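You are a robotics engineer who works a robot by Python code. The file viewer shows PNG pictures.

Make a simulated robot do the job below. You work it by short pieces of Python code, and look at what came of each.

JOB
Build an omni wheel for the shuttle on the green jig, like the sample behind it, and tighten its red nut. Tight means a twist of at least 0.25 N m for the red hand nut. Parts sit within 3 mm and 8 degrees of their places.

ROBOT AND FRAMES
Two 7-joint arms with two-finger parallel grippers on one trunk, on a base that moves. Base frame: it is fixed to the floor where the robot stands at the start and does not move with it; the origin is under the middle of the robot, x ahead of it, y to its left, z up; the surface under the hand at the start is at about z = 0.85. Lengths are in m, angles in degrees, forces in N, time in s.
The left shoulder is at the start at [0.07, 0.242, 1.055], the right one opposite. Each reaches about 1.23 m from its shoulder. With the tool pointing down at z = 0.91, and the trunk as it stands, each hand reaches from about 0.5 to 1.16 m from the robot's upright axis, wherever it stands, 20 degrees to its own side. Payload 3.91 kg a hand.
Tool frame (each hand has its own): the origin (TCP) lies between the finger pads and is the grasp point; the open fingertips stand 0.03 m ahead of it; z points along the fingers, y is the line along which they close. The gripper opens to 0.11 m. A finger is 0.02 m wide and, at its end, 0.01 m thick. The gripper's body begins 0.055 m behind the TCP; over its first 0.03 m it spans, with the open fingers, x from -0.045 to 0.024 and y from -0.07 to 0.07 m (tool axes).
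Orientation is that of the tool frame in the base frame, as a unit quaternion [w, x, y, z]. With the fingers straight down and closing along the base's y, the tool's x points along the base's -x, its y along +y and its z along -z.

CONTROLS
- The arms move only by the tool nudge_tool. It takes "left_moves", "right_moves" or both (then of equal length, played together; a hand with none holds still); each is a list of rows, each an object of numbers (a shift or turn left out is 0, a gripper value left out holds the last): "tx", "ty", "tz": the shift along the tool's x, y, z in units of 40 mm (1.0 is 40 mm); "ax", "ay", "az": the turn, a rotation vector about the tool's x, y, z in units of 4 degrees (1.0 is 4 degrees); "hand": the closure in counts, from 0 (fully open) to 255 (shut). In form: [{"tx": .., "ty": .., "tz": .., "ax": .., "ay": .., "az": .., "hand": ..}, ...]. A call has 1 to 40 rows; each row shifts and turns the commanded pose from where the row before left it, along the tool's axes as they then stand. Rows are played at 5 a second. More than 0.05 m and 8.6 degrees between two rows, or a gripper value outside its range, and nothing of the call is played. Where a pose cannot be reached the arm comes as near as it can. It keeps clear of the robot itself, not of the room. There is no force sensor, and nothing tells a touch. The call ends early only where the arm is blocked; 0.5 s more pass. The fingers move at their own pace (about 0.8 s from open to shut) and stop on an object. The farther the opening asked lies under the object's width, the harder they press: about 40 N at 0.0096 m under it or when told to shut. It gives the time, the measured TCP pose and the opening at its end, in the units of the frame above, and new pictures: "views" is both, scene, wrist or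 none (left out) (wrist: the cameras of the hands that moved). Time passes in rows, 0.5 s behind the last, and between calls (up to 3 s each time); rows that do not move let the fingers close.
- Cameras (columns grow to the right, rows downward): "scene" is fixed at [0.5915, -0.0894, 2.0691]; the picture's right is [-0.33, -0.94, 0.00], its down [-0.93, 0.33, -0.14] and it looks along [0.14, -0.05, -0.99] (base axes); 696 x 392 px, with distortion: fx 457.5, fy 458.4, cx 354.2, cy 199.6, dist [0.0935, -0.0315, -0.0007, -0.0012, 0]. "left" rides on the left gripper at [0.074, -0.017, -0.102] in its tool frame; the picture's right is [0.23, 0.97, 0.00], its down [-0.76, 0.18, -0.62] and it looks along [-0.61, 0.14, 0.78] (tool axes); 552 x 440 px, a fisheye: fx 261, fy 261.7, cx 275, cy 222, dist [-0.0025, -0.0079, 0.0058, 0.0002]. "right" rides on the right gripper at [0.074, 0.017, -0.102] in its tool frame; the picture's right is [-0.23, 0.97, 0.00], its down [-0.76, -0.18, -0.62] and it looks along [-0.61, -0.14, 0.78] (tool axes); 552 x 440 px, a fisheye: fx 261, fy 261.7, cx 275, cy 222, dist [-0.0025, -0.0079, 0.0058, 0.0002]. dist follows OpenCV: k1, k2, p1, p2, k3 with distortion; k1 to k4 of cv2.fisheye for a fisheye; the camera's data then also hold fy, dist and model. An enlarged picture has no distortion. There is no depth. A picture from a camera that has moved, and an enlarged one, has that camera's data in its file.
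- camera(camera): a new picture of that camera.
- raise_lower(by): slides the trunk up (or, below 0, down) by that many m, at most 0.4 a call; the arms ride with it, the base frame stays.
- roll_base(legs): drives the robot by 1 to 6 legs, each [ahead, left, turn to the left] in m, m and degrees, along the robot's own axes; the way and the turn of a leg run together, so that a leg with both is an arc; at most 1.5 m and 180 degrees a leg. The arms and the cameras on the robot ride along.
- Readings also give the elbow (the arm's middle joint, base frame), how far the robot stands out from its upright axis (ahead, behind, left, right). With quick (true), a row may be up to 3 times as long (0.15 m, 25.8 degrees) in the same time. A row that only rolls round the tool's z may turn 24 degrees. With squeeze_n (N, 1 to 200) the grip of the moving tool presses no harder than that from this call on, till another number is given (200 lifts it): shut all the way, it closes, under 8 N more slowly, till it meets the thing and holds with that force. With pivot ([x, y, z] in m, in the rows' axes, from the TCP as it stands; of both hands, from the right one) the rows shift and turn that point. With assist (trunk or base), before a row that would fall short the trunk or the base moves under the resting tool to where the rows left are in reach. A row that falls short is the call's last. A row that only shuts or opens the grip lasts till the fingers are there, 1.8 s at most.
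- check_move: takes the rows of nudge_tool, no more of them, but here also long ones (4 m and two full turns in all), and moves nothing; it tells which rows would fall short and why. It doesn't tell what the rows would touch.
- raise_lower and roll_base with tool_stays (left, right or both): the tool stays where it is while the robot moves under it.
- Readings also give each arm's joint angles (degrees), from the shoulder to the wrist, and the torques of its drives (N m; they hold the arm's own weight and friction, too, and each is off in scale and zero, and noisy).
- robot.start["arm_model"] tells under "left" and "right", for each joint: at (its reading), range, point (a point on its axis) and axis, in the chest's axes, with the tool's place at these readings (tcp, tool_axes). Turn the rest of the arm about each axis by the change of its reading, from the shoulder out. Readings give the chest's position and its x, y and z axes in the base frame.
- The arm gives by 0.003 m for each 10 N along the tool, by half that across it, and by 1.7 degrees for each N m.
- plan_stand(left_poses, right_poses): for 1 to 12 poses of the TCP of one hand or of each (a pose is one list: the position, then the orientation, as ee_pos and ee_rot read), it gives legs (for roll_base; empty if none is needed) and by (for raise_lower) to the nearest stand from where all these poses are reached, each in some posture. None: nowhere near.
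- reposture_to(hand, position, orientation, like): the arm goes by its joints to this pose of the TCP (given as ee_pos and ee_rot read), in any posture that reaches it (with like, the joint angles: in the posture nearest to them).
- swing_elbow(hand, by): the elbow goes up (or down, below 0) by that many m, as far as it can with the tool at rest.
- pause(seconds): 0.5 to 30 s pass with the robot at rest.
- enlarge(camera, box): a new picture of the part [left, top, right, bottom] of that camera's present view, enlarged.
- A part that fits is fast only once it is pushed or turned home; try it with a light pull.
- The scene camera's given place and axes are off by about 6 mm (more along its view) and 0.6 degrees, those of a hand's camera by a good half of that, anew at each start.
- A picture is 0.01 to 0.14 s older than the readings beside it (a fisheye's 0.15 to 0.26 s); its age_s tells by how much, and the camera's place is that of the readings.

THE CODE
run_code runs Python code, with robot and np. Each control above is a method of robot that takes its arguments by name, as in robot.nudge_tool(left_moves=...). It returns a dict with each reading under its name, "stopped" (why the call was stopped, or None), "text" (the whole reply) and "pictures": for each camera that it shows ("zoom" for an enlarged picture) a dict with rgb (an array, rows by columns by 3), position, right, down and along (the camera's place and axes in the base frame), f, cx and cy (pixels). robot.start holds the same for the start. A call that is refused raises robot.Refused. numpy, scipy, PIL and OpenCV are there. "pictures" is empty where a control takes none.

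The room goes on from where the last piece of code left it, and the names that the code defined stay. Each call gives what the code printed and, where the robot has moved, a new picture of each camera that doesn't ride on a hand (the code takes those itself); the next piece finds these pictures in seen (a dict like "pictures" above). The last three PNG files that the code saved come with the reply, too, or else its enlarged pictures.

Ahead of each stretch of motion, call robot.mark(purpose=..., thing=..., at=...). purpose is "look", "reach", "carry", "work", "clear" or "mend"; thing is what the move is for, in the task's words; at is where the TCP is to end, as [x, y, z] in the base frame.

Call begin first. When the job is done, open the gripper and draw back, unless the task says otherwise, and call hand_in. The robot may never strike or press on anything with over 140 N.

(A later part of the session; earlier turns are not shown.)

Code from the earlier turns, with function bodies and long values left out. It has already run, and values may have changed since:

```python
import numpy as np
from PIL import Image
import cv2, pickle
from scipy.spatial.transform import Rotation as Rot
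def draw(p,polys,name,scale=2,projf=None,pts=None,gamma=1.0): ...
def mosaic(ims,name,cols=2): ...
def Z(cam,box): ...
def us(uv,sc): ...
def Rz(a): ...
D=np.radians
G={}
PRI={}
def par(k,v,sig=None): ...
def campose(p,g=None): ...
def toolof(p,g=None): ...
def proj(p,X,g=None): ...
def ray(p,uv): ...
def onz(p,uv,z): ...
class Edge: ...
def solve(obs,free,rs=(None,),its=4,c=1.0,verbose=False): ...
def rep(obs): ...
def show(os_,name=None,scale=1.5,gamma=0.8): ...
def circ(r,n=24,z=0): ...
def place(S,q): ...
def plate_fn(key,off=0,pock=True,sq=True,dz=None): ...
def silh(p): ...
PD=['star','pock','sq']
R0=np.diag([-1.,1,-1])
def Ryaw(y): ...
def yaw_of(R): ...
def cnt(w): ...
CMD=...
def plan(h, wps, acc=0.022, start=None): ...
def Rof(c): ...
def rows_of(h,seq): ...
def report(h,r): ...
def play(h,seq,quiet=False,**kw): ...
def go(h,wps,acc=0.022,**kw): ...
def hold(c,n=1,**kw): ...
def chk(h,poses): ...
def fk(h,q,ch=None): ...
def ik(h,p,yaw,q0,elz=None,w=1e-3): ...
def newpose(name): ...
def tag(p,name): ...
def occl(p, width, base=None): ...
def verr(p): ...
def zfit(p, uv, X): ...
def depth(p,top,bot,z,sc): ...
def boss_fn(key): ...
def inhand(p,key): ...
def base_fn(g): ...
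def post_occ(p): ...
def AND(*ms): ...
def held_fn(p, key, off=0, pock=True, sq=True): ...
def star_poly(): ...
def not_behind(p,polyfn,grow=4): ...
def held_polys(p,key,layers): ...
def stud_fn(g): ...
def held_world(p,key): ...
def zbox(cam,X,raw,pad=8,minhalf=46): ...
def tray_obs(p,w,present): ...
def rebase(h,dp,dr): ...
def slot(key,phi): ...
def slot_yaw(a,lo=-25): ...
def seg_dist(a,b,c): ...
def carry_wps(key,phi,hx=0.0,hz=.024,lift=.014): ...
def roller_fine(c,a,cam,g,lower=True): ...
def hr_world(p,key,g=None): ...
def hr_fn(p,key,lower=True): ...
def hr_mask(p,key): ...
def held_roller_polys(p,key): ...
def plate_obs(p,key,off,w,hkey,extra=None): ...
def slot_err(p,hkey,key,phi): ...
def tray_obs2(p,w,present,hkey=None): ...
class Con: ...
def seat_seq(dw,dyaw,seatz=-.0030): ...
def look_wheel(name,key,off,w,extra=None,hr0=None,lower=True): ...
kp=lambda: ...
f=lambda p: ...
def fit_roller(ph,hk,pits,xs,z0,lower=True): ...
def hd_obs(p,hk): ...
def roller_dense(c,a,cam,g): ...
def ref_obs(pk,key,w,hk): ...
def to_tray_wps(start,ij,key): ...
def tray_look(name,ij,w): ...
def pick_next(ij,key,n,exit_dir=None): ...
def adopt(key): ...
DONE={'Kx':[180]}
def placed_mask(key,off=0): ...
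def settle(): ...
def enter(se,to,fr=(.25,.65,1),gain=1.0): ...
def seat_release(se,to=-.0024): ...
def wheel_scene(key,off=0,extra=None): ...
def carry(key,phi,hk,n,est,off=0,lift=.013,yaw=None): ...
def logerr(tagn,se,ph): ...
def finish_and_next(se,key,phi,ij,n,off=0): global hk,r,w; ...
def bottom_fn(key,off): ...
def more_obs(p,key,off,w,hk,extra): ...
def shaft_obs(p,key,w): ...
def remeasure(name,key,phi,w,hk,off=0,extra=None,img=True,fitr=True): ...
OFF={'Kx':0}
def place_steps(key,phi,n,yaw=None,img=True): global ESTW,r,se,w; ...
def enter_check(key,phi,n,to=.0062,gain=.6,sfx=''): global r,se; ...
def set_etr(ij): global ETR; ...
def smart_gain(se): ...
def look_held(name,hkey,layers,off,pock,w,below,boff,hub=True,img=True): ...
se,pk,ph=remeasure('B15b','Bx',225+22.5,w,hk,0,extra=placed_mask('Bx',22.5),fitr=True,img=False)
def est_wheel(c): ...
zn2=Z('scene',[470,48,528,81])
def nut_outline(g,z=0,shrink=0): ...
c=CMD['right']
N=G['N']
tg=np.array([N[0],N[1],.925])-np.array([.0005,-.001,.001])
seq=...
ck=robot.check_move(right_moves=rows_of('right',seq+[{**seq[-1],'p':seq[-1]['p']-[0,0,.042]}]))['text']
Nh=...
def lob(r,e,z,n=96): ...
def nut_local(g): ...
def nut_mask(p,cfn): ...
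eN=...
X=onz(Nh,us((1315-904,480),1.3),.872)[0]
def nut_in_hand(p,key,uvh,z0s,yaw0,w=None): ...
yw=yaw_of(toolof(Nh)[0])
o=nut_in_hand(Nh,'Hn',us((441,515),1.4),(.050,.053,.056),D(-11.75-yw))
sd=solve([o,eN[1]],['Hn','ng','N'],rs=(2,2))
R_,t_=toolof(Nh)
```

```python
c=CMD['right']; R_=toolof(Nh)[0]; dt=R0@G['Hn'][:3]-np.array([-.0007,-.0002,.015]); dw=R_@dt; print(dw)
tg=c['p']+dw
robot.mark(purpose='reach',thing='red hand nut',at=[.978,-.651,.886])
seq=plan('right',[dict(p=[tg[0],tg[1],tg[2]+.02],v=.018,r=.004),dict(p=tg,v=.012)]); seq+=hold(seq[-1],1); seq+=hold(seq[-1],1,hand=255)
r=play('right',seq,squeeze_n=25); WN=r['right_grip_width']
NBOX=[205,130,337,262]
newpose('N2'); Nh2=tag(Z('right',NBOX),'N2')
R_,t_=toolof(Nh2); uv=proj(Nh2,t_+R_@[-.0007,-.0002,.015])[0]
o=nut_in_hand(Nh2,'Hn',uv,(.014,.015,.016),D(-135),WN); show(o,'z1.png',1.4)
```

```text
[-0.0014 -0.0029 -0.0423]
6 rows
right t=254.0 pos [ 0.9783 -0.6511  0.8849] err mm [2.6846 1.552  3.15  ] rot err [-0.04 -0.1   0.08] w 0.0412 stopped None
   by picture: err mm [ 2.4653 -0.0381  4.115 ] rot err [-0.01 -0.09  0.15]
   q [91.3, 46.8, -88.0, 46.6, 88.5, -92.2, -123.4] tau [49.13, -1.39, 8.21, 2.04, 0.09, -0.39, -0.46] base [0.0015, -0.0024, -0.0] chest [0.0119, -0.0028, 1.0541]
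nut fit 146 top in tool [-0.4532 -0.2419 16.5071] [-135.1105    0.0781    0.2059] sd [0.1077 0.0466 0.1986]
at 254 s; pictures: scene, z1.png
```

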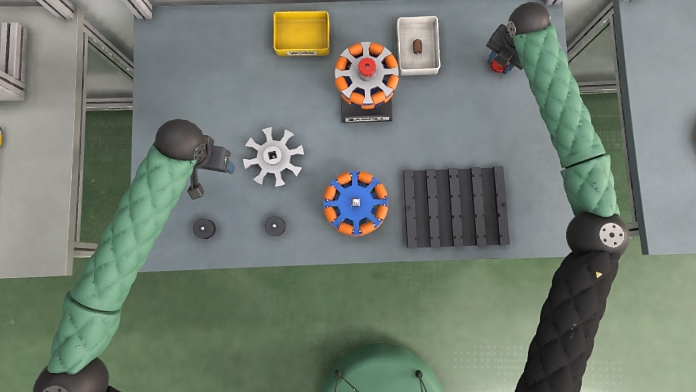

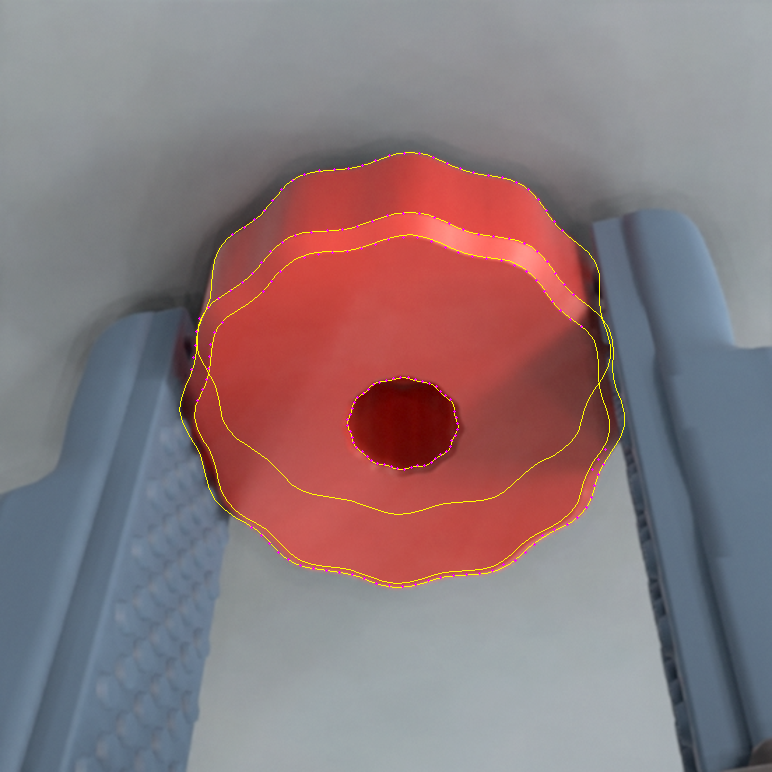

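```python
rawl=robot.camera(camera='left')['pictures']['left']; rawl['cam']='left'
newpose('L10'); Lw2=tag(zbox('left',place(star_poly(),G['W']),rawl),'L10')
e=[Edge(Lw2,plate_fn('W',22.5,False,False),PD+['W'],3,.5,occl(Lw2,.066,silh(Lw2))),Edge(Lw2,boss_fn('W'),['W','Wb','sq'],3,.4,occl(Lw2,.066))]
solve(e,['L10'],rs=(8,5,3,2)); rep(e); ep_,er_=verr(Lw2); print(ep_*1000,er_,G['W'],G['Wb'])
W_=G['W'].copy(); el=0.5*(ep_+np.array([-.0022,.0017,.0013])); yw=-27.9
tg=np.array([W_[0],W_[1],W_[2]+.0035+.03])-el-Ryaw(yw)@[-.0007,0,0]
robot.mark(purpose='reach',thing='white top plate of the omni wheel',at=[float(W_[0]),float(W_[1]),float(W_[2]+.0335)])
seq=plan('left',[dict(p=[tg[0],tg[1],.975],r=.04),dict(z=tg[2]+.02,v=.03),dict(p=tg,v=.012)]); seq+=hold(seq[-1],1,hand=255)
r=play('left',seq,squeeze_n=35); w=r['left_grip_width']
newpose('L11'); L11=tag(Z('left',[130,20,425,285]),'L11')
par('Hw',[.0007,0,-.0335,W_[3]-D(yw),0,0])
def heldboss_fn(p,key):
    def fn(g):
        R,t=toolof(p,g); return boss_fn(key)(g)@(R@R0).T+t
    return fn
eH=[Edge(L11,held_fn(L11,'Hw',22.5,False,False),PD+['Hw'],3,.5,occl(L11,w,silh(L11))),Edge(L11,heldboss_fn(L11,'Hw'),['Hw','Wb','sq'],3,.4,occl(L11,w))]
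solve(eH,['Hw'],rs=(10,6,3,2)); rep(eH); print('in hand',G['Hw'][:3]*1000,np.degrees(G['Hw'][3:]))
show(eH,'z1.png',1.5)
```

```text
[(104, 0.16), (45, 0.15)]
[-1.6641  0.7729  2.9572] [ 0.0082  0.0329 -0.2993] [ 0.9376  0.0139  0.8751 -0.095 ] [0.0162 0.0242]
9 rows
left t=257.1 pos [0.9375 0.0134 0.9095] err mm [-1.4087  0.3698  2.9977] rot err [ 0.19 -0.17 -0.23] w 0.047 stopped None
   by picture: err mm [-2.2653  0.3344  1.7319] rot err [ 0.11 -0.37 -0.29]
   q [95.0, 19.7, -92.1, 72.0, 94.0, -90.5, 24.1] tau [73.09, -0.3, 12.56, -0.49, -0.26, -0.2, -0.09] base [0.0015, -0.0024, -0.0] chest [0.0135, -0.0039, 1.0524]
[(122, 0.08), (49, 0.16)]
in hand [  0.4623   0.0213 -32.654 ] [22.6883 -0.1883  0.4799]
at 257 s; pictures: scene, z1.png
```

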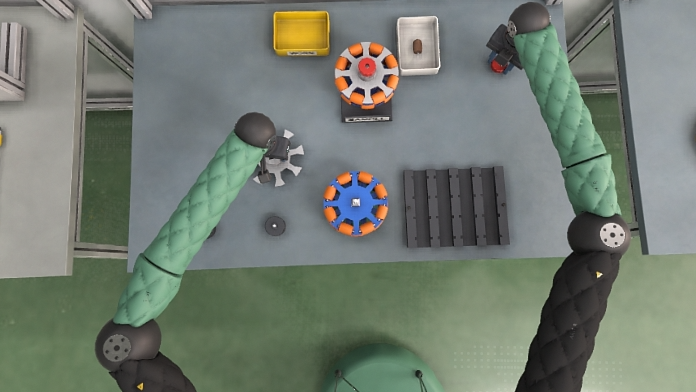

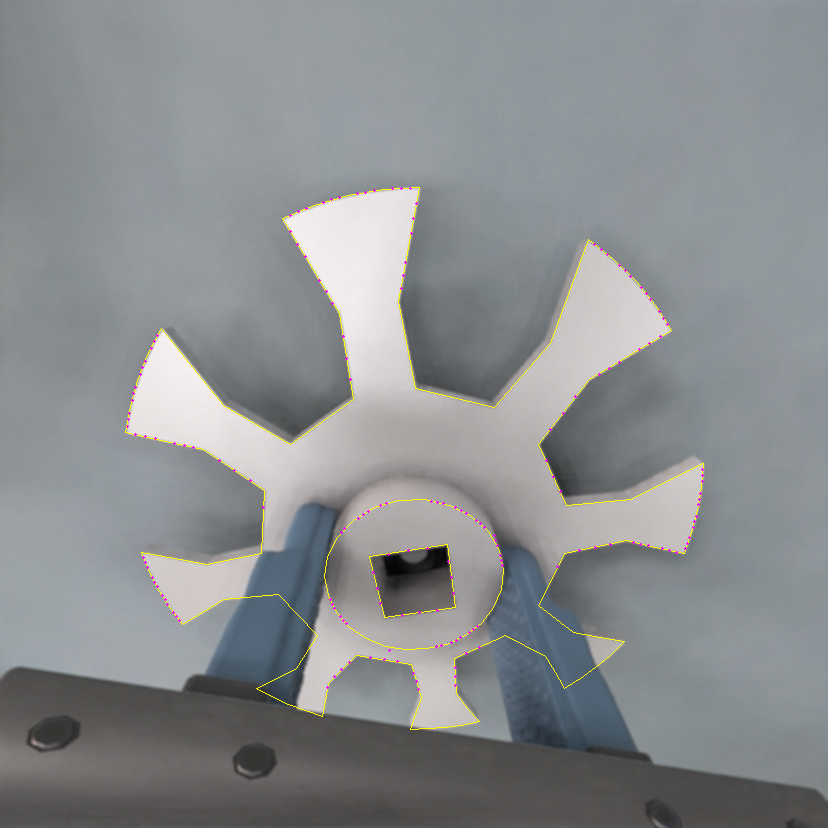

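```python
J=G['J'].copy(); hw=G['Hw']; yj=np.degrees(G['Bx'][3])-np.degrees(hw[3])
tg_=np.array([J[0],J[1],J[2]+.075+.009+.006])-Rz(D(yj))@hw[:3]-np.array([-.0021,.0015,.0012])
robot.mark(purpose='carry',thing='white top plate onto the jig',at=[float(J[0]),float(J[1]),float(J[2]+.041+.0327)])
r=go('left',[dict(z=1.04,r=.07),dict(p=[tg_[0],tg_[1],1.036],yaw=yj,r=.014),dict(p=tg_,v=.012)],views='none',quiet=True); r=settle(); report('left',r)
LAYW=[(22.5,0),(22.5,-.006)]; PRES=[]
def look_white(name):
    pk,pj,pt,eH,ob,nb=look_held(name,'Hw',LAYW,22.5,False,w,'Bx',22.5)
    eH.append(Edge(pk,heldboss_fn(pk,'Hw'),['Hw','Wb','sq'],3,.4,occl(pk,w))); solve(eH,['Hw'],rs=(3,2))
    def rol_fn(p):
        def fn(g):
            cam=campose(p,g)[1]; S=[]
            for ph_ in range(0,360,45):
                c,a=slot('Bx',ph_+22.5); S.append(roller_fine(c-[0,0,.0035],Rz(D(a))[:,1],cam,g,False)[np.r_[0:9,11:20]])
            return np.concatenate(S)
        return fn
    ob+=[Edge(p,rol_fn(p),['rs'],1,.25,AND(nb(p),occl(p,w)),thr=4) for p in (pk,pj)]
    sd=solve(ob,[name],rs=(8,5,3,2)); rep(eH+ob); print(sd,G['Hw'][:3]*1000,np.degrees(G['Hw'][3:]))
    c_,Rw=held_world(pk,'Hw'); print('plate-jig mm',(c_-G['J'][:3])*1000,'vs blue',(c_-G['Bx'][:3])*1000,'rot vs blue',np.degrees(Rot.from_matrix(Rw@Rz(G['Bx'][3]).T).as_rotvec()),'true-cmd',verr(pk))
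    mosaic([show([eH[0],ob[0],ob[3]],None,1.2),show([ob[1],ob[4]],None,1.2),show(ob[2],None,1.2)],'z1.png',3)
    return c_,Rw,pk
c_,Rw,pk=look_white('L12')
```

```text
left t=260.6 pos [ 0.7386 -0.1478  1.0166] err mm [-2.6243  2.7161  1.8531] rot err [-0.04 -0.11 -0.01] w 0.047 stopped None
   q [101.4, 13.8, -86.5, 91.8, 100.6, -95.4, 38.7] tau [68.31, -0.04, 15.74, -1.49, 0.1, -0.01, -0.09] base [0.0015, -0.0024, -0.0] chest [0.0126, -0.0049, 1.0502]
[(122, 0.13), (56, 0.18), (31, 0.23), (34, 0.1), (232, 0.17), (40, 1.02), (33, 1.66)]
{'L12': array([0.0002, 0.0001, 0.0003, 0.0009, 0.0012, 0.0007])} [  0.4867   0.0143 -32.6212] [22.7023 -0.2941  0.5579]
plate-jig mm [-1.1624  0.9635 90.1486] vs blue [-1.6589  0.722  54.7264] rot vs blue [-0.0799  0.3936  0.088 ] true-cmd (array([-0.0034,  0.0026,  0.0013]), array([-0.2141, -0.2226,  0.0749]))
at 261 s; pictures: scene, z1.png
```

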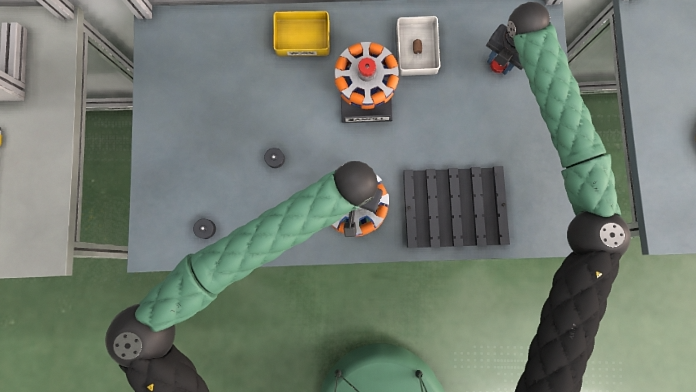

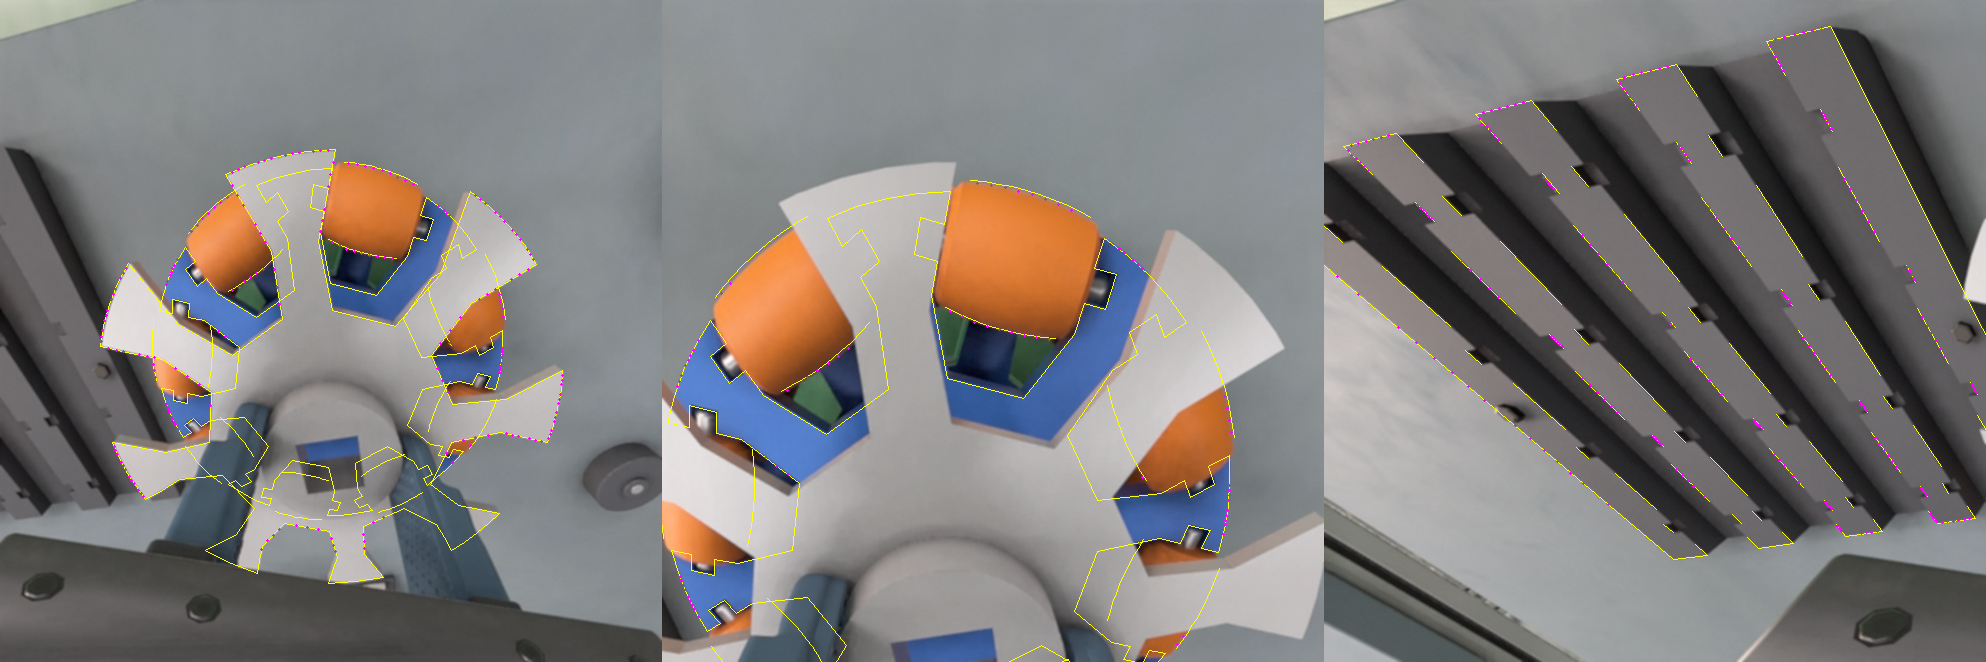

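```python
d=c_-G['J'][:3]; c=CMD['left']; z0=c['p'][2]-d[2]; p0=c['p']+[.0011,-.0007,0]
r=go('left',[dict(p=[p0[0],p0[1],z0+.076],v=.012),dict(z=z0+.065,v=.012),dict(z=z0+.0515,v=.006)],views='none',quiet=True); r=settle(); report('left',r)
c_,Rw,pk=look_white('L13')
```

```text
left t=262.6 pos [ 0.7394 -0.1499  0.9781] err mm [-2.9243  1.3161  2.0017] rot err [-0.22  0.08 -0.01] w 0.047 stopped None
   q [99.3, 14.0, -88.0, 92.6, 98.7, -93.3, 38.8] tau [68.04, 1.96, 15.14, -1.91, -0.41, -0.32, -0.06] base [0.0015, -0.0024, -0.0] chest [0.0119, -0.0044, 1.0501]
[(122, 0.13), (57, 0.24), (0, 0), (0, 0), (178, 0.15), (71, 0.51), (57, 0.6)]
{'L13': array([0.0002, 0.0002, 0.0003, 0.001 , 0.0013, 0.0007])} [  0.4542   0.0382 -32.5329] [22.6979 -0.2416  0.5953]
plate-jig mm [ 0.1174  0.7077 52.5783] vs blue [-0.379   0.4661 17.1561] rot vs blue [-0.0534  0.4801  0.1012] true-cmd (array([-0.0032,  0.003 ,  0.0023]), array([-0.2517, -0.131 ,  0.0928]))
at 263 s; pictures: scene, z1.png
```

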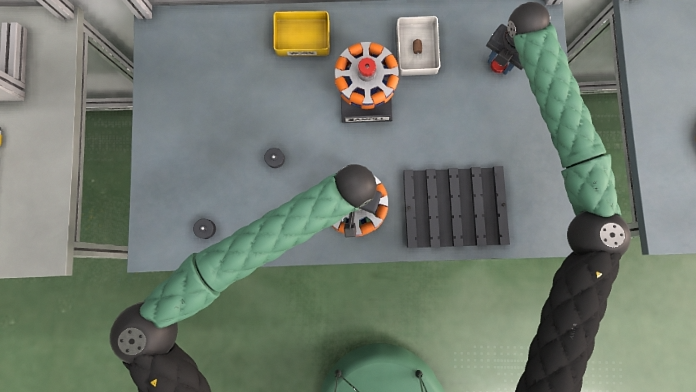

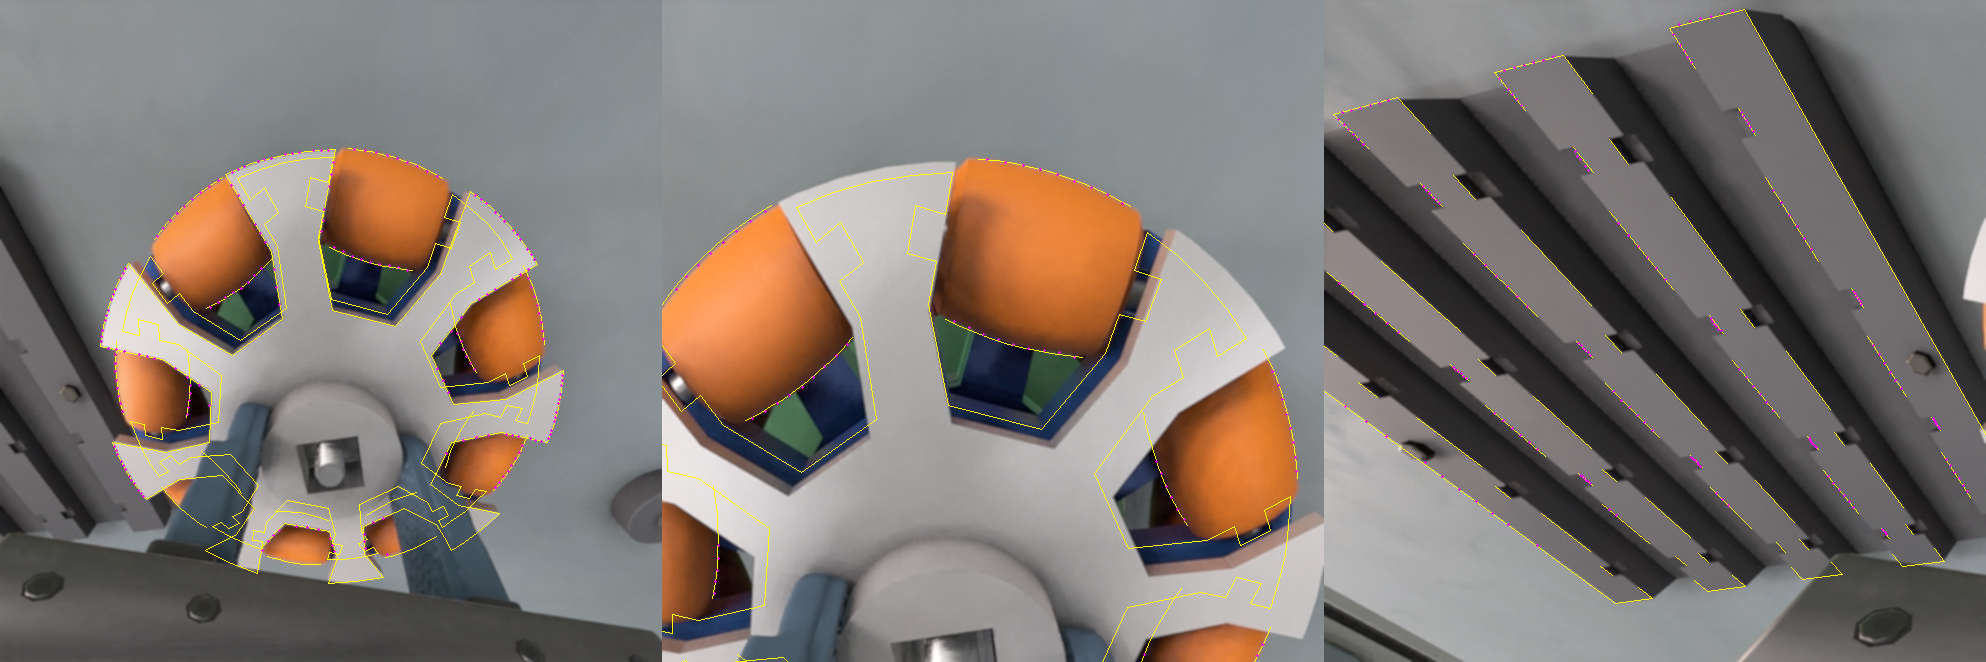

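```python
c=CMD['left']
r=go('left',[dict(p=c['p']+[.0002,-.0003,-.0130],v=.004)],views='none',quiet=True); r=settle(); report('left',r)
c_,Rw,pk=look_white('L14')
```

```text
left t=264.0 pos [ 0.74   -0.1487  0.9677] err mm [-2.5243  2.8161  4.6017] rot err [-0.12 -0.32 -0.12] w 0.047 stopped None
   q [98.7, 14.1, -88.4, 92.9, 97.8, -92.8, 39.0] tau [63.8, 1.71, 12.05, -2.02, -0.44, -0.26, -0.14] base [0.0015, -0.0024, -0.0] chest [0.0114, -0.0043, 1.0501]
[(122, 0.16), (57, 0.34), (0, 0), (0, 0), (158, 0.12), (81, 0.39), (57, 0.52)]
{'L14': array([0.0002, 0.0001, 0.0003, 0.0009, 0.0013, 0.0008])} [  0.4742   0.0523 -32.4173] [22.7191 -0.2216  0.3501]
plate-jig mm [ 0.1098  0.6906 41.8867] vs blue [-0.3867  0.4491  6.4644] rot vs blue [-0.0776 -0.0676  0.1166] true-cmd (array([-0.0036,  0.0032,  0.0045]), array([-0.1334, -0.4782,  0.086 ]))
at 264 s; pictures: scene, z1.png
```

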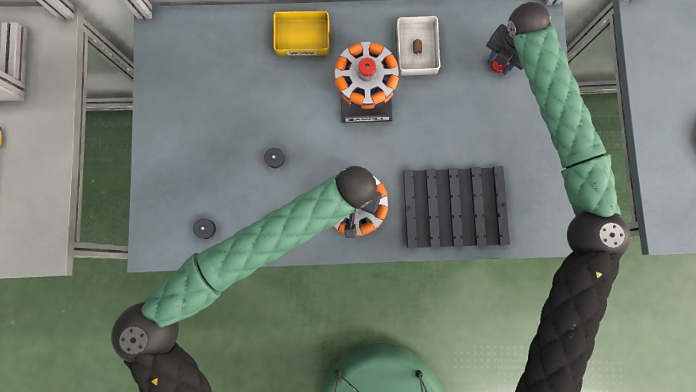

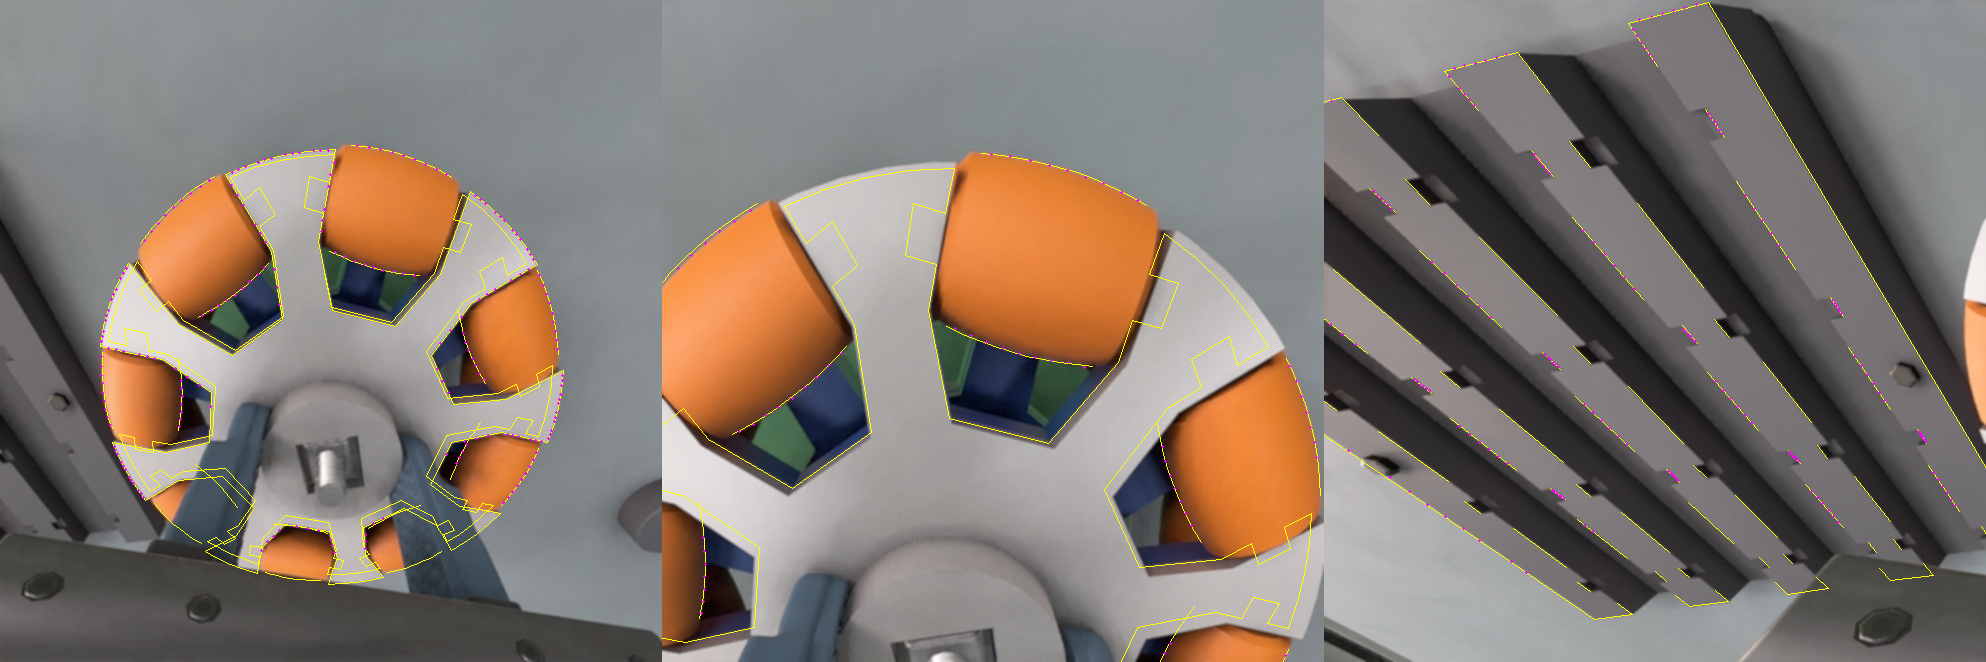

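```python
robot.mark(purpose='clear',thing='white top plate',at=[0.80,0.20,1.08])
c=CMD['left']; seq=hold(c,1,hand=cnt(.070))
seq+=plan('left',[dict(z=1.07,r=.045),dict(p=[.80,.20,1.08],hand=0)],start=seq[-1])
r=play('left',seq,views='none')
par('Wx',[*G['Bx'][:2],G['Bx'][2]+.006,G['Bx'][3],0,0],[.0004,.0004,.002,.03,.01,.01]); DONE['Wx']=list(range(0,360,45)); OFF['Wx']=22.5
zc=Z('scene',[295,167,419,237])
oW=[Edge(zc,plate_fn('Wx',22.5,False,False),PD+['Wx'],4,.5,AND(silh(zc),placed_mask('Bx',22.5)(zc))),Edge(zc,boss_fn('Wx'),['Wx'],3,.4)]
sd=solve(oW,['Wx'],rs=(5,3,2)); rep(oW); print((G['Wx']-G['Bx'])*1000,sd['Wx']*1000)
draw(zc,[],'z1.png',1.6)
```

```text
13 rows
left t=267.2 pos [0.7989 0.2036 1.08  ] err mm [-1.1  3.6  0. ] rot err [ 0.04  0.11 -0.01] w 0.1097 stopped None
   q [103.7, 42.7, -84.5, 96.1, 101.4, -103.1, 15.0] tau [61.22, -4.15, 13.54, -1.07, 0.09, -0.19, -0.06] base [0.0015, -0.0024, -0.0] chest [0.0104, -0.0006, 1.0515]
[(98, 0.1), (84, 0.09)]
[-0.1775 -0.1951  5.9237  1.8767 -0.5905 -1.1338] [0.221  0.1185 1.2522 3.265  6.7746 6.6249]
at 267 s; pictures: scene, z1.png
```

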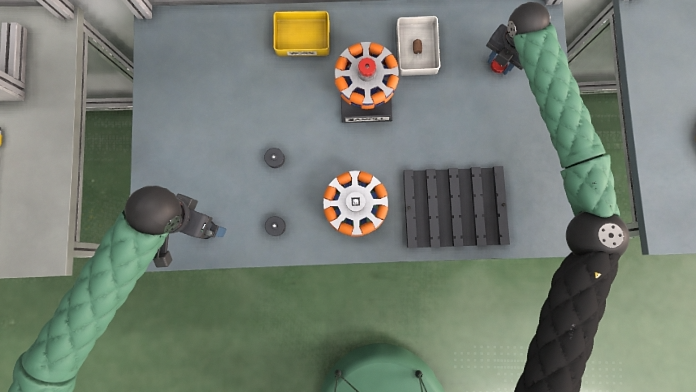

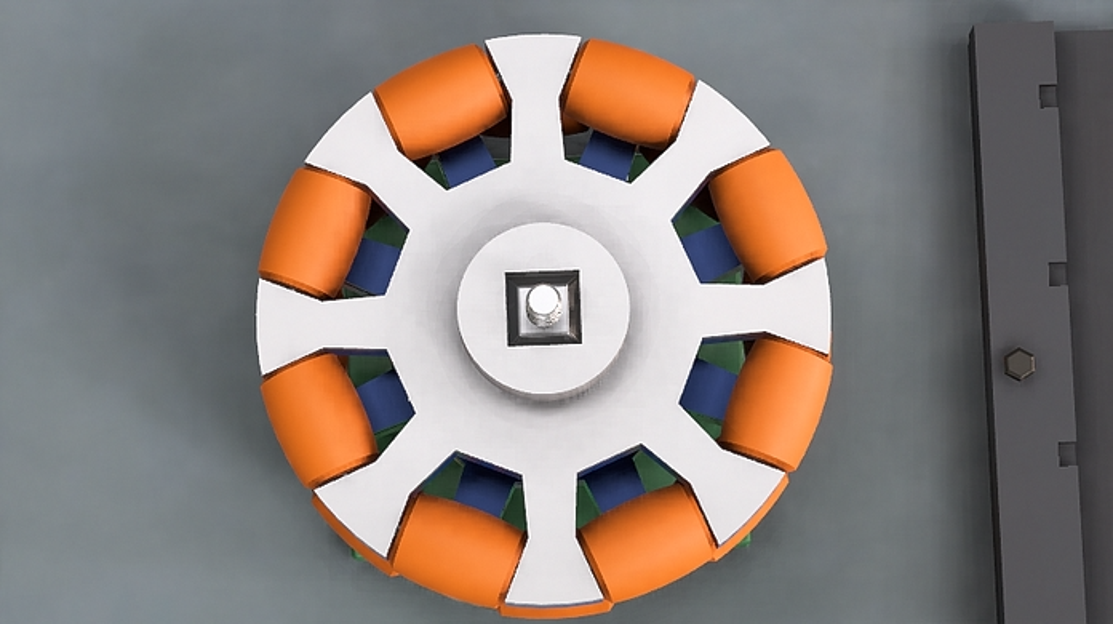

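```python
J=G['J'].copy(); SX=0.5*(J[:2]+G['Wx'][:2]); YN=224.0
hn=R0@G['Hn'][:3]; est=np.array([.0010,.0008,.0006])
tg=np.array([SX[0],SX[1],J[2]+.075+.006+.022])-Ryaw(YN)@hn-est
seq=plan('right',[dict(z=1.04,r=.09),dict(p=[tg[0],tg[1],1.045],yaw=YN,r=.022),dict(p=tg,v=.012)])
ck=robot.check_move(right_moves=rows_of('right',seq))['text']; print(ck,len(seq))
if 'every row is in reach' in ck:
    robot.mark(purpose='carry',thing='red hand nut onto the stud',at=[float(SX[0]),float(SX[1]),float(tg[2]-.008)])
    r=play('right',seq,views='none',quiet=True); r=settle(); report('right',r); print(r['text'])
def look_nut(name,w,fit=True,img=True,z0s=None):
    newpose(name); pk=tag(Z('right',[120,20,430,285]),name); ph=tag(Z('right',NBOX),name)
    R_,t_=toolof(ph); q=G['Hn'].copy()
    def fn(g):
        R,t=toolof(ph,g); return place(nut_local(g),g['Hn'])@(R@R0).T+t
    o=Edge(ph,fn,['Hn','ng'],1,.5,AND(nut_mask(ph,lambda:toolof(ph)[1]+toolof(ph)[0]@R0@G['Hn'][:3]),occl(ph,w)),thr=1.5)
    if fit: solve([o],['Hn'],rs=(12,8,4,2),its=3)
    else: o.match(2)
    def npoly(p):
        def f():
            R,t=toolof(p); S=place(np.concatenate([circ(.0225,24,z)[:,0] for z in (0,-.016)]+[circ(.016,24,-.022)[:,0]]),G['Hn'])@(R@R0).T+t
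            return [S[cv2.convexHull(proj(p,S).astype(np.float32),returnPoints=False).ravel()]]
        return not_behind(p,f,4)
    def bpoly(p): return not_behind(p,lambda:[place(circ(.026,24,z)[:,0],G['Wx']) for z in (0,.008,.0162)],2)
    ob=[Edge(pk,plate_fn('Wx',22.5,False,False),PD+['Wx'],5,.5,AND(silh(pk),occl(pk,w),npoly(pk),bpoly(pk),placed_mask('Bx',22.5)(pk))),
        Edge(pk,plate_fn('Wx',22.5,False,False),PD+['Wx'],3,.25,AND(lambda P,uv,T:~silh(pk)(P,uv,T),occl(pk,w),npoly(pk),bpoly(pk),placed_mask('Bx',22.5)(pk))),
        Edge(ph,boss_fn('Wx'),['Wx'],4,.4,AND(occl(ph,w),npoly(ph)))]
    solve(ob[:2],[name],rs=(8,5,3),its=3); sd=solve(ob,[name],rs=(4,2),its=3); rep([o]+ob)
    c_,Rw=held_world(ph,'Hn'); e=c_-np.r_[SX,J[2]]
    print('in hand',R0@G['Hn'][:3]*1000,np.degrees(G['Hn'][3:]).round(2),'| nut top vs jig mm',e*1000,'tilt',np.degrees(Rw[:2,2]).round(2),'| true-cmd',verr(ph)[0]*1000,verr(ph)[1].round(2))
    if img: mosaic([show(ob[:2],None,1.2),show([o,ob[2]],None,1.2)],'z1.png')
    return e,pk,ph
G['Wx'][4:]=0; G['Wx'][2]=G['Bx'][2]+.006
e,pk,ph=look_nut('N3',WN)
```

```text
every row is in reach 19
right t=272.4 pos [ 0.7388 -0.1478  1.0138] err mm [-0.3451  2.1336  1.6   ] rot err [-0.26 -0.3   0.05] w 0.0412 stopped None
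   q [98.1, 42.2, -82.8, 106.5, 98.8, -100.2, -158.6] tau [45.39, -2.49, 13.95, -0.62, 0.27, -0.44, -0.47] base [0.0015, -0.0024, -0.0] chest [0.0106, 0.0008, 1.051]
t: 272.4
left_ee_pos: [0.7991, 0.2045, 1.0796]
left_ee_rot: [-0.001, 0.343, 0.939, 0.0]
left_grip_width: 0.1097
left_joint angles: [103.7, 42.6, -84.6, 96.0, 101.4, -103.1, 15.0]
left_joint torques: [61.42, -4.01, 13.58, -1.31, 0.1, -0.04, -0.07]
left_elbow: [0.4821, 0.5814, 1.153]
right_ee_pos: [0.7388, -0.1478, 1.0138]
right_ee_rot: [0.001, 0.927, 0.375, 0.001]
right_grip_width: 0.0412
right_joint angles: [98.1, 42.2, -82.8, 106.5, 98.8, -100.2, -158.6]
right_joint torques: [45.39, -2.49, 13.95, -0.62, 0.27, -0.44, -0.47]
right_elbow: [0.4903, -0.5766, 1.115]
trunk travel left (down, up): [-0.497, 0.443]
robot x, y, heading: [0.0015, -0.0024, -0.0]
stands out: [0.86, 0.27, 0.668, 0.662]
chest position: [0.0106, 0.0008, 1.051]
chest axes: [[0.9999, 0.0, -0.0104], [0.0, 1.0, -0.0002], [0.0104, 0.0002, 0.9999]]
[(175, 0.34), (111, 0.2), (16, 0.86), (46, 0.34)]
in hand [-0.5162 -0.2227 16.4482] [-134.97    0.06    0.03] | nut top vs jig mm [ -0.124    1.638  102.9691] tilt [0.09 0.35] | true-cmd [0.9528 2.5894 0.5073] [-0.53  0.01  0.03]
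at 272 s; pictures: scene, z1.png
```

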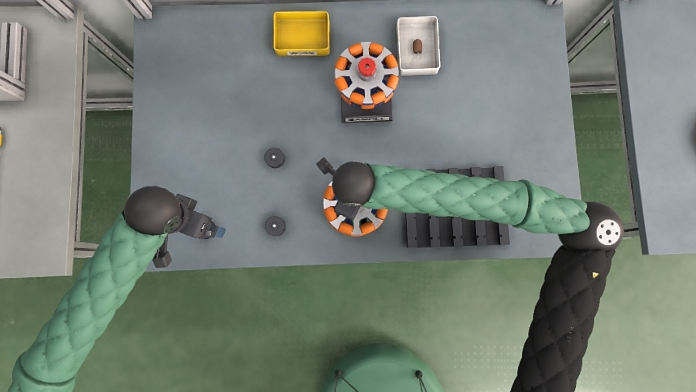

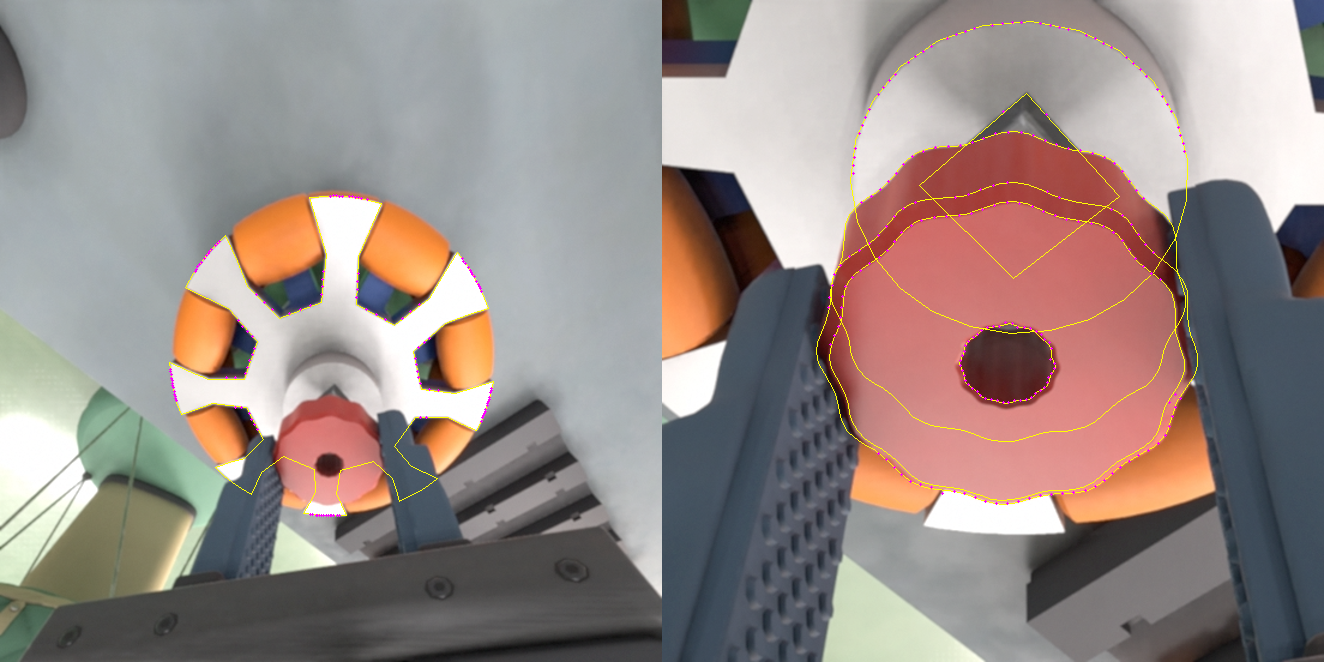

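```python
c=CMD['right']; p=c['p']-np.array([-.0001,.0013,0]); tl=c['tilt']+[.3,0]
seq=[{**c,'p':p-[0,0,dz],'tilt':tl} for dz in (.001,.0035,.006,.0085)]
r=play('right',seq,views='none',quiet=True); r=settle(); report('right',r)
e,pk,ph=look_nut('N4',WN)
```

```text
right t=274.0 pos [ 0.7409 -0.1492  1.0048] err mm [1.6549 2.0336 1.1   ] rot err [-0.35 -0.21  0.16] w 0.0412 stopped None
   q [97.8, 42.6, -83.5, 106.8, 98.5, -99.1, -158.9] tau [44.2, -3.48, 14.65, -0.78, 0.0, -0.19, -0.37] base [0.0015, -0.0024, -0.0] chest [0.0111, 0.0006, 1.0526]
[(175, 0.34), (110, 0.24), (16, 0.86), (15, 0.62)]
in hand [-0.462  -0.2126 16.3278] [-135.03    0.06    0.02] | nut top vs jig mm [ 0.4705 -0.078  94.8809] tilt [-0.04 -0.1 ] | true-cmd [1.3584 2.0119 0.8019] [-0.37 -0.14  0.08]
at 274 s; pictures: scene, z1.png
```

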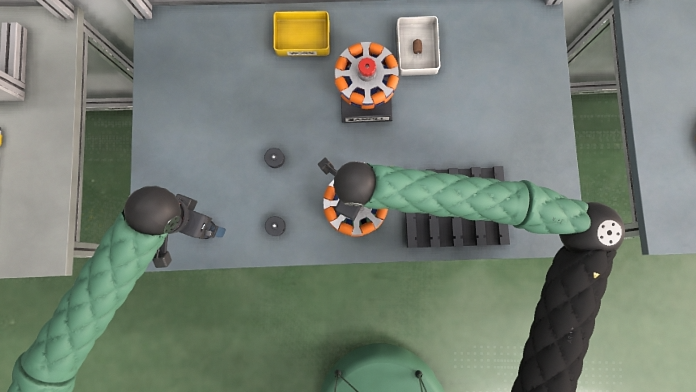

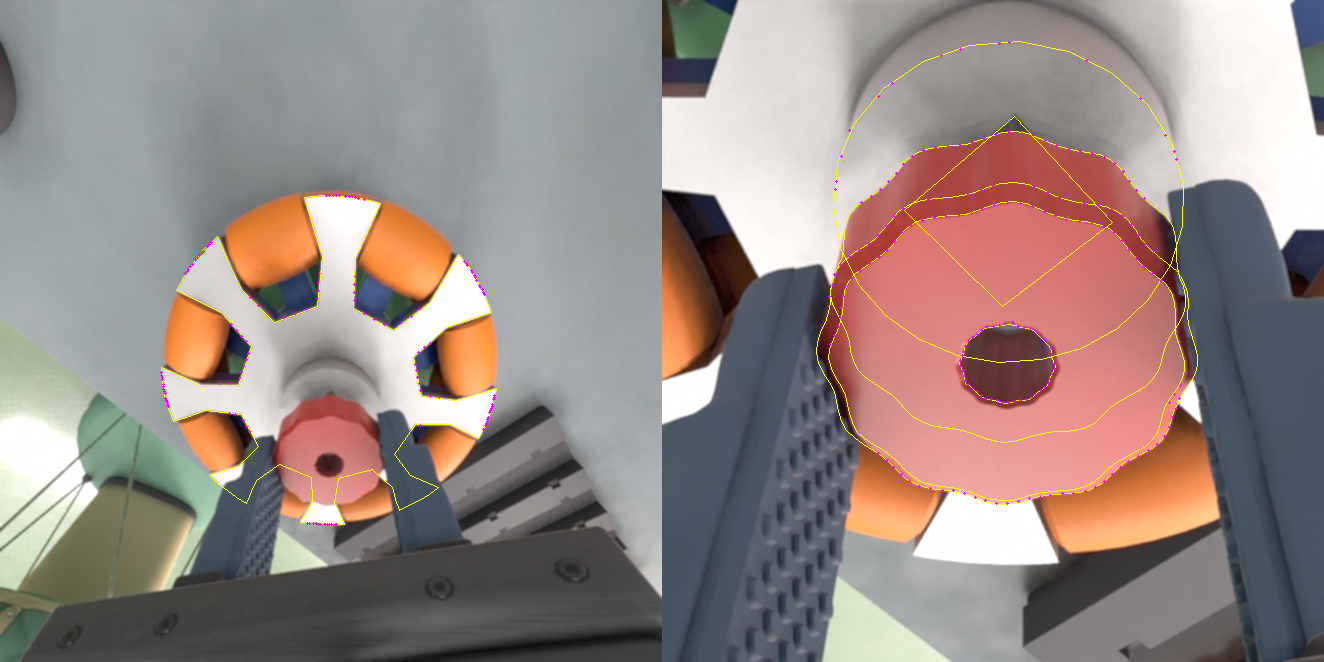

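```python
c=CMD['right']
seq=[{**c,'p':c['p']-[.0002,0,dz]} for dz in (.002,.004)]
r=play('right',seq,views='none',quiet=True); r=settle(); report('right',r)
e,pk,ph=look_nut('N5',WN,img=False)
```

```text
right t=275.4 pos [ 0.7394 -0.1488  1.0014] err mm [0.3549 2.4336 1.7   ] rot err [-0.31 -0.32  0.15] w 0.0412 stopped None
   q [97.6, 42.7, -83.5, 107.0, 98.2, -98.9, -158.9] tau [44.89, -2.94, 15.17, 0.22, 0.27, -0.34, -0.42] base [0.0015, -0.0024, -0.0] chest [0.0113, 0.0006, 1.0526]
[(174, 0.36), (109, 0.23), (16, 0.83), (21, 0.57)]
in hand [-0.3996 -0.1975 16.224 ] [-135.02    0.05    0.06] | nut top vs jig mm [ 0.5138 -0.1364 91.1872] tilt [-0.13 -0.11] | true-cmd [1.5301 1.9297 1.0047] [-0.39 -0.2   0.16]
at 275 s; pictures: scene, 515_zoom.png, 516_zoom.png
```

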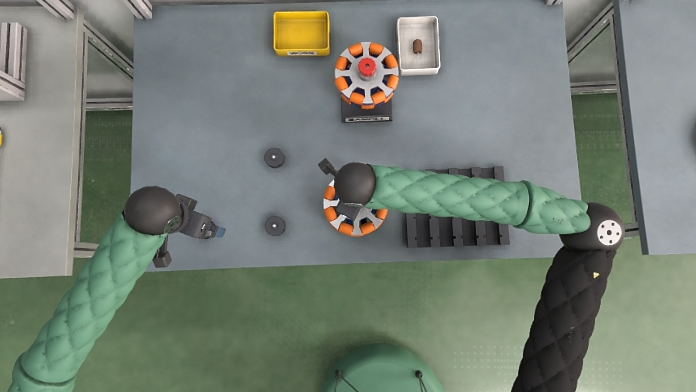

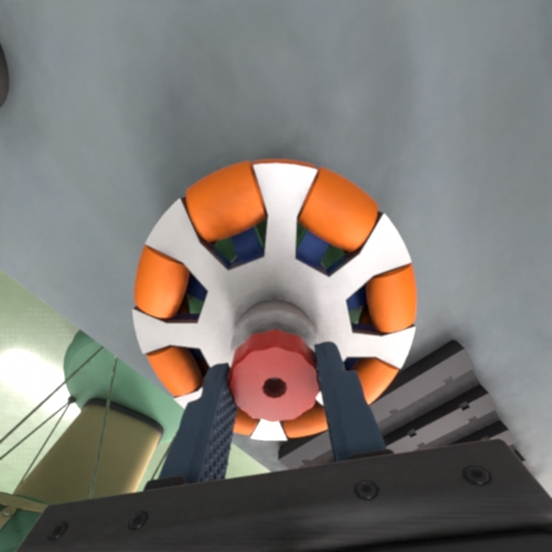

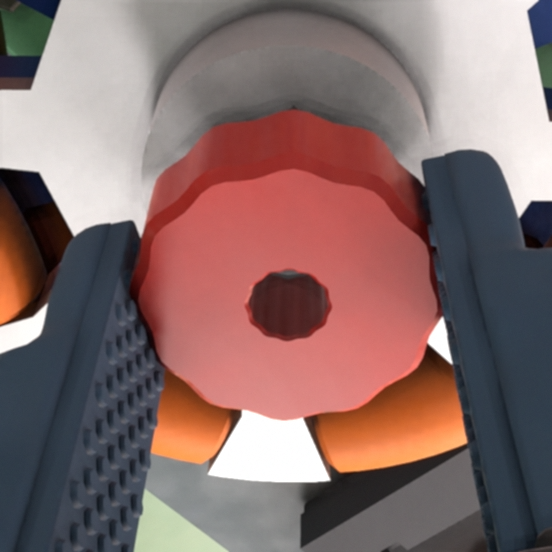

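```python
c=CMD['right']
seq=[{**c,'p':c['p']-[.0002,0,dz]} for dz in (.0025,.005)]
r=play('right',seq,views='none',quiet=True); r=settle(); report('right',r)
e,pk,ph=look_nut('N6',WN,img=False); Image.new('RGB',(8,8)).save('z1.png')
```

```text
right t=276.6 pos [ 0.7398 -0.1513  0.997 ] err mm [ 0.9549 -0.0664  2.3   ] rot err [-0.31 -0.32  0.15] w 0.0412 stopped None
   q [97.2, 42.9, -83.6, 107.2, 98.0, -98.6, -158.9] tau [44.76, -2.03, 13.95, -1.28, 0.09, -0.73, -0.43] base [0.0015, -0.0024, -0.0] chest [0.0113, 0.0008, 1.0526]
[(174, 0.38), (111, 0.22), (17, 0.92), (28, 0.53)]
in hand [-0.341  -0.1915 16.1284] [-135.04    0.05    0.08] | nut top vs jig mm [ 0.0602 -0.3919 86.5359] tilt [-0.09 -0.27] | true-cmd [1.2428 1.5954 1.2576] [-0.24 -0.16  0.15]
at 277 s; pictures: scene, z1.png
```

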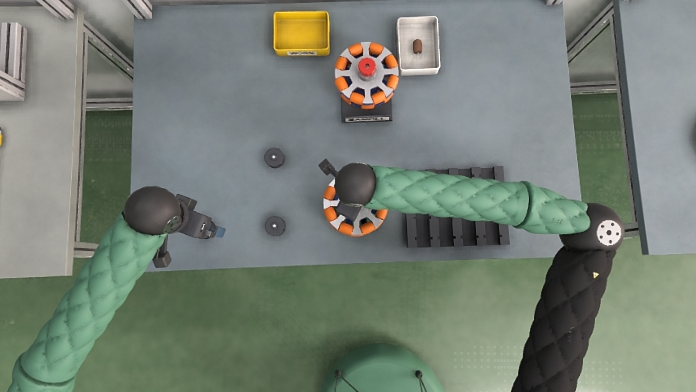

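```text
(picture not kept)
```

```python
c=CMD['right']
seq=[{**c,'p':c['p']-[0,0,dz]} for dz in (.0025,.0045)]
r=play('right',seq,views='none',quiet=True); r=settle(); report('right',r)
e,pk,ph=look_nut('N7',WN,img=False); Image.new('RGB',(8,8)).save('z1.png')
```

```text
right t=277.6 pos [ 0.7384 -0.1509  0.9944] err mm [-0.4451  0.3336  4.2   ] rot err [-0.31 -0.32  0.05] w 0.0412 stopped None
   q [97.0, 42.8, -83.6, 107.2, 97.8, -98.5, -158.9] tau [38.98, -2.24, 9.89, 0.92, 0.23, -0.61, -0.36] base [0.0015, -0.0024, -0.0] chest [0.0093, 0.0008, 1.052]
[(174, 0.36), (109, 0.22), (16, 0.92), (30, 0.43)]
in hand [-0.2058 -0.1994 16.1712] [-135.09    0.08   -0.04] | nut top vs jig mm [ 0.0974  0.1522 85.3507] tilt [-0.03 -0.09] | true-cmd [1.1908 2.0619 4.6147] [-0.32 -0.15  0.1 ]
at 278 s; pictures: scene, z1.png
```

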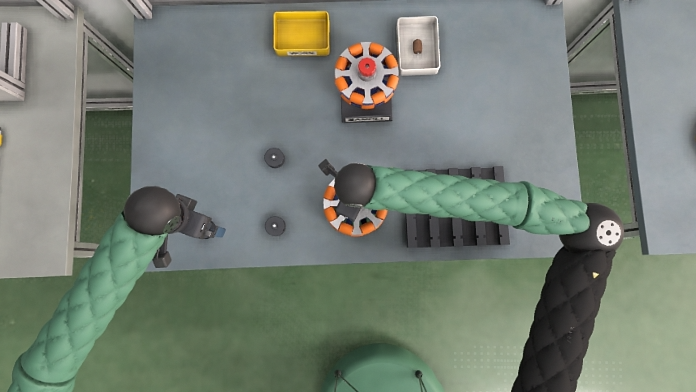

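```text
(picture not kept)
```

```python
def roll(dyaw,step=20,ramp=True,start=None):
    c=start or CMD['right']; n=int(np.ceil(abs(dyaw)/step))+(1 if ramp else 0); wts=np.ones(n)
    if ramp and n>2: wts[0]=wts[-1]=.5
    f=np.cumsum(wts)/wts.sum(); return [{**c,'yaw':c['yaw']+dyaw*u} for u in f]
robot.mark(purpose='work',thing='red hand nut',at=[float(SX[0]),float(SX[1]),0.992])
r=play('right',roll(-150,18),views='none',quiet=True); r=settle(); report('right',r)
e,pk,ph=look_nut('N8',WN)
```

```text
right t=280.5 pos [ 0.7386 -0.1493  0.9941] err mm [-0.2451  1.9336  3.9   ] rot err [-0.59 -0.22  0.31] w 0.0412 stopped None
   q [102.5, 42.8, -90.6, 107.1, 100.5, -94.6, -9.8] tau [41.13, -3.29, 11.35, -0.99, 0.16, -0.42, -0.41] base [0.0015, -0.0024, -0.0] chest [0.0094, 0.0007, 1.0522]
[(178, 0.45), (110, 0.28), (19, 0.87), (39, 0.42)]
in hand [-0.2508 -0.2011 16.1715] [-135.12    0.06    0.12] | nut top vs jig mm [-0.1535 -0.1477 84.7711] tilt [-0.09 -0.  ] | true-cmd [0.3426 1.5938 4.0343] [-0.39 -0.32  0.38]
at 281 s; pictures: scene, z1.png
```

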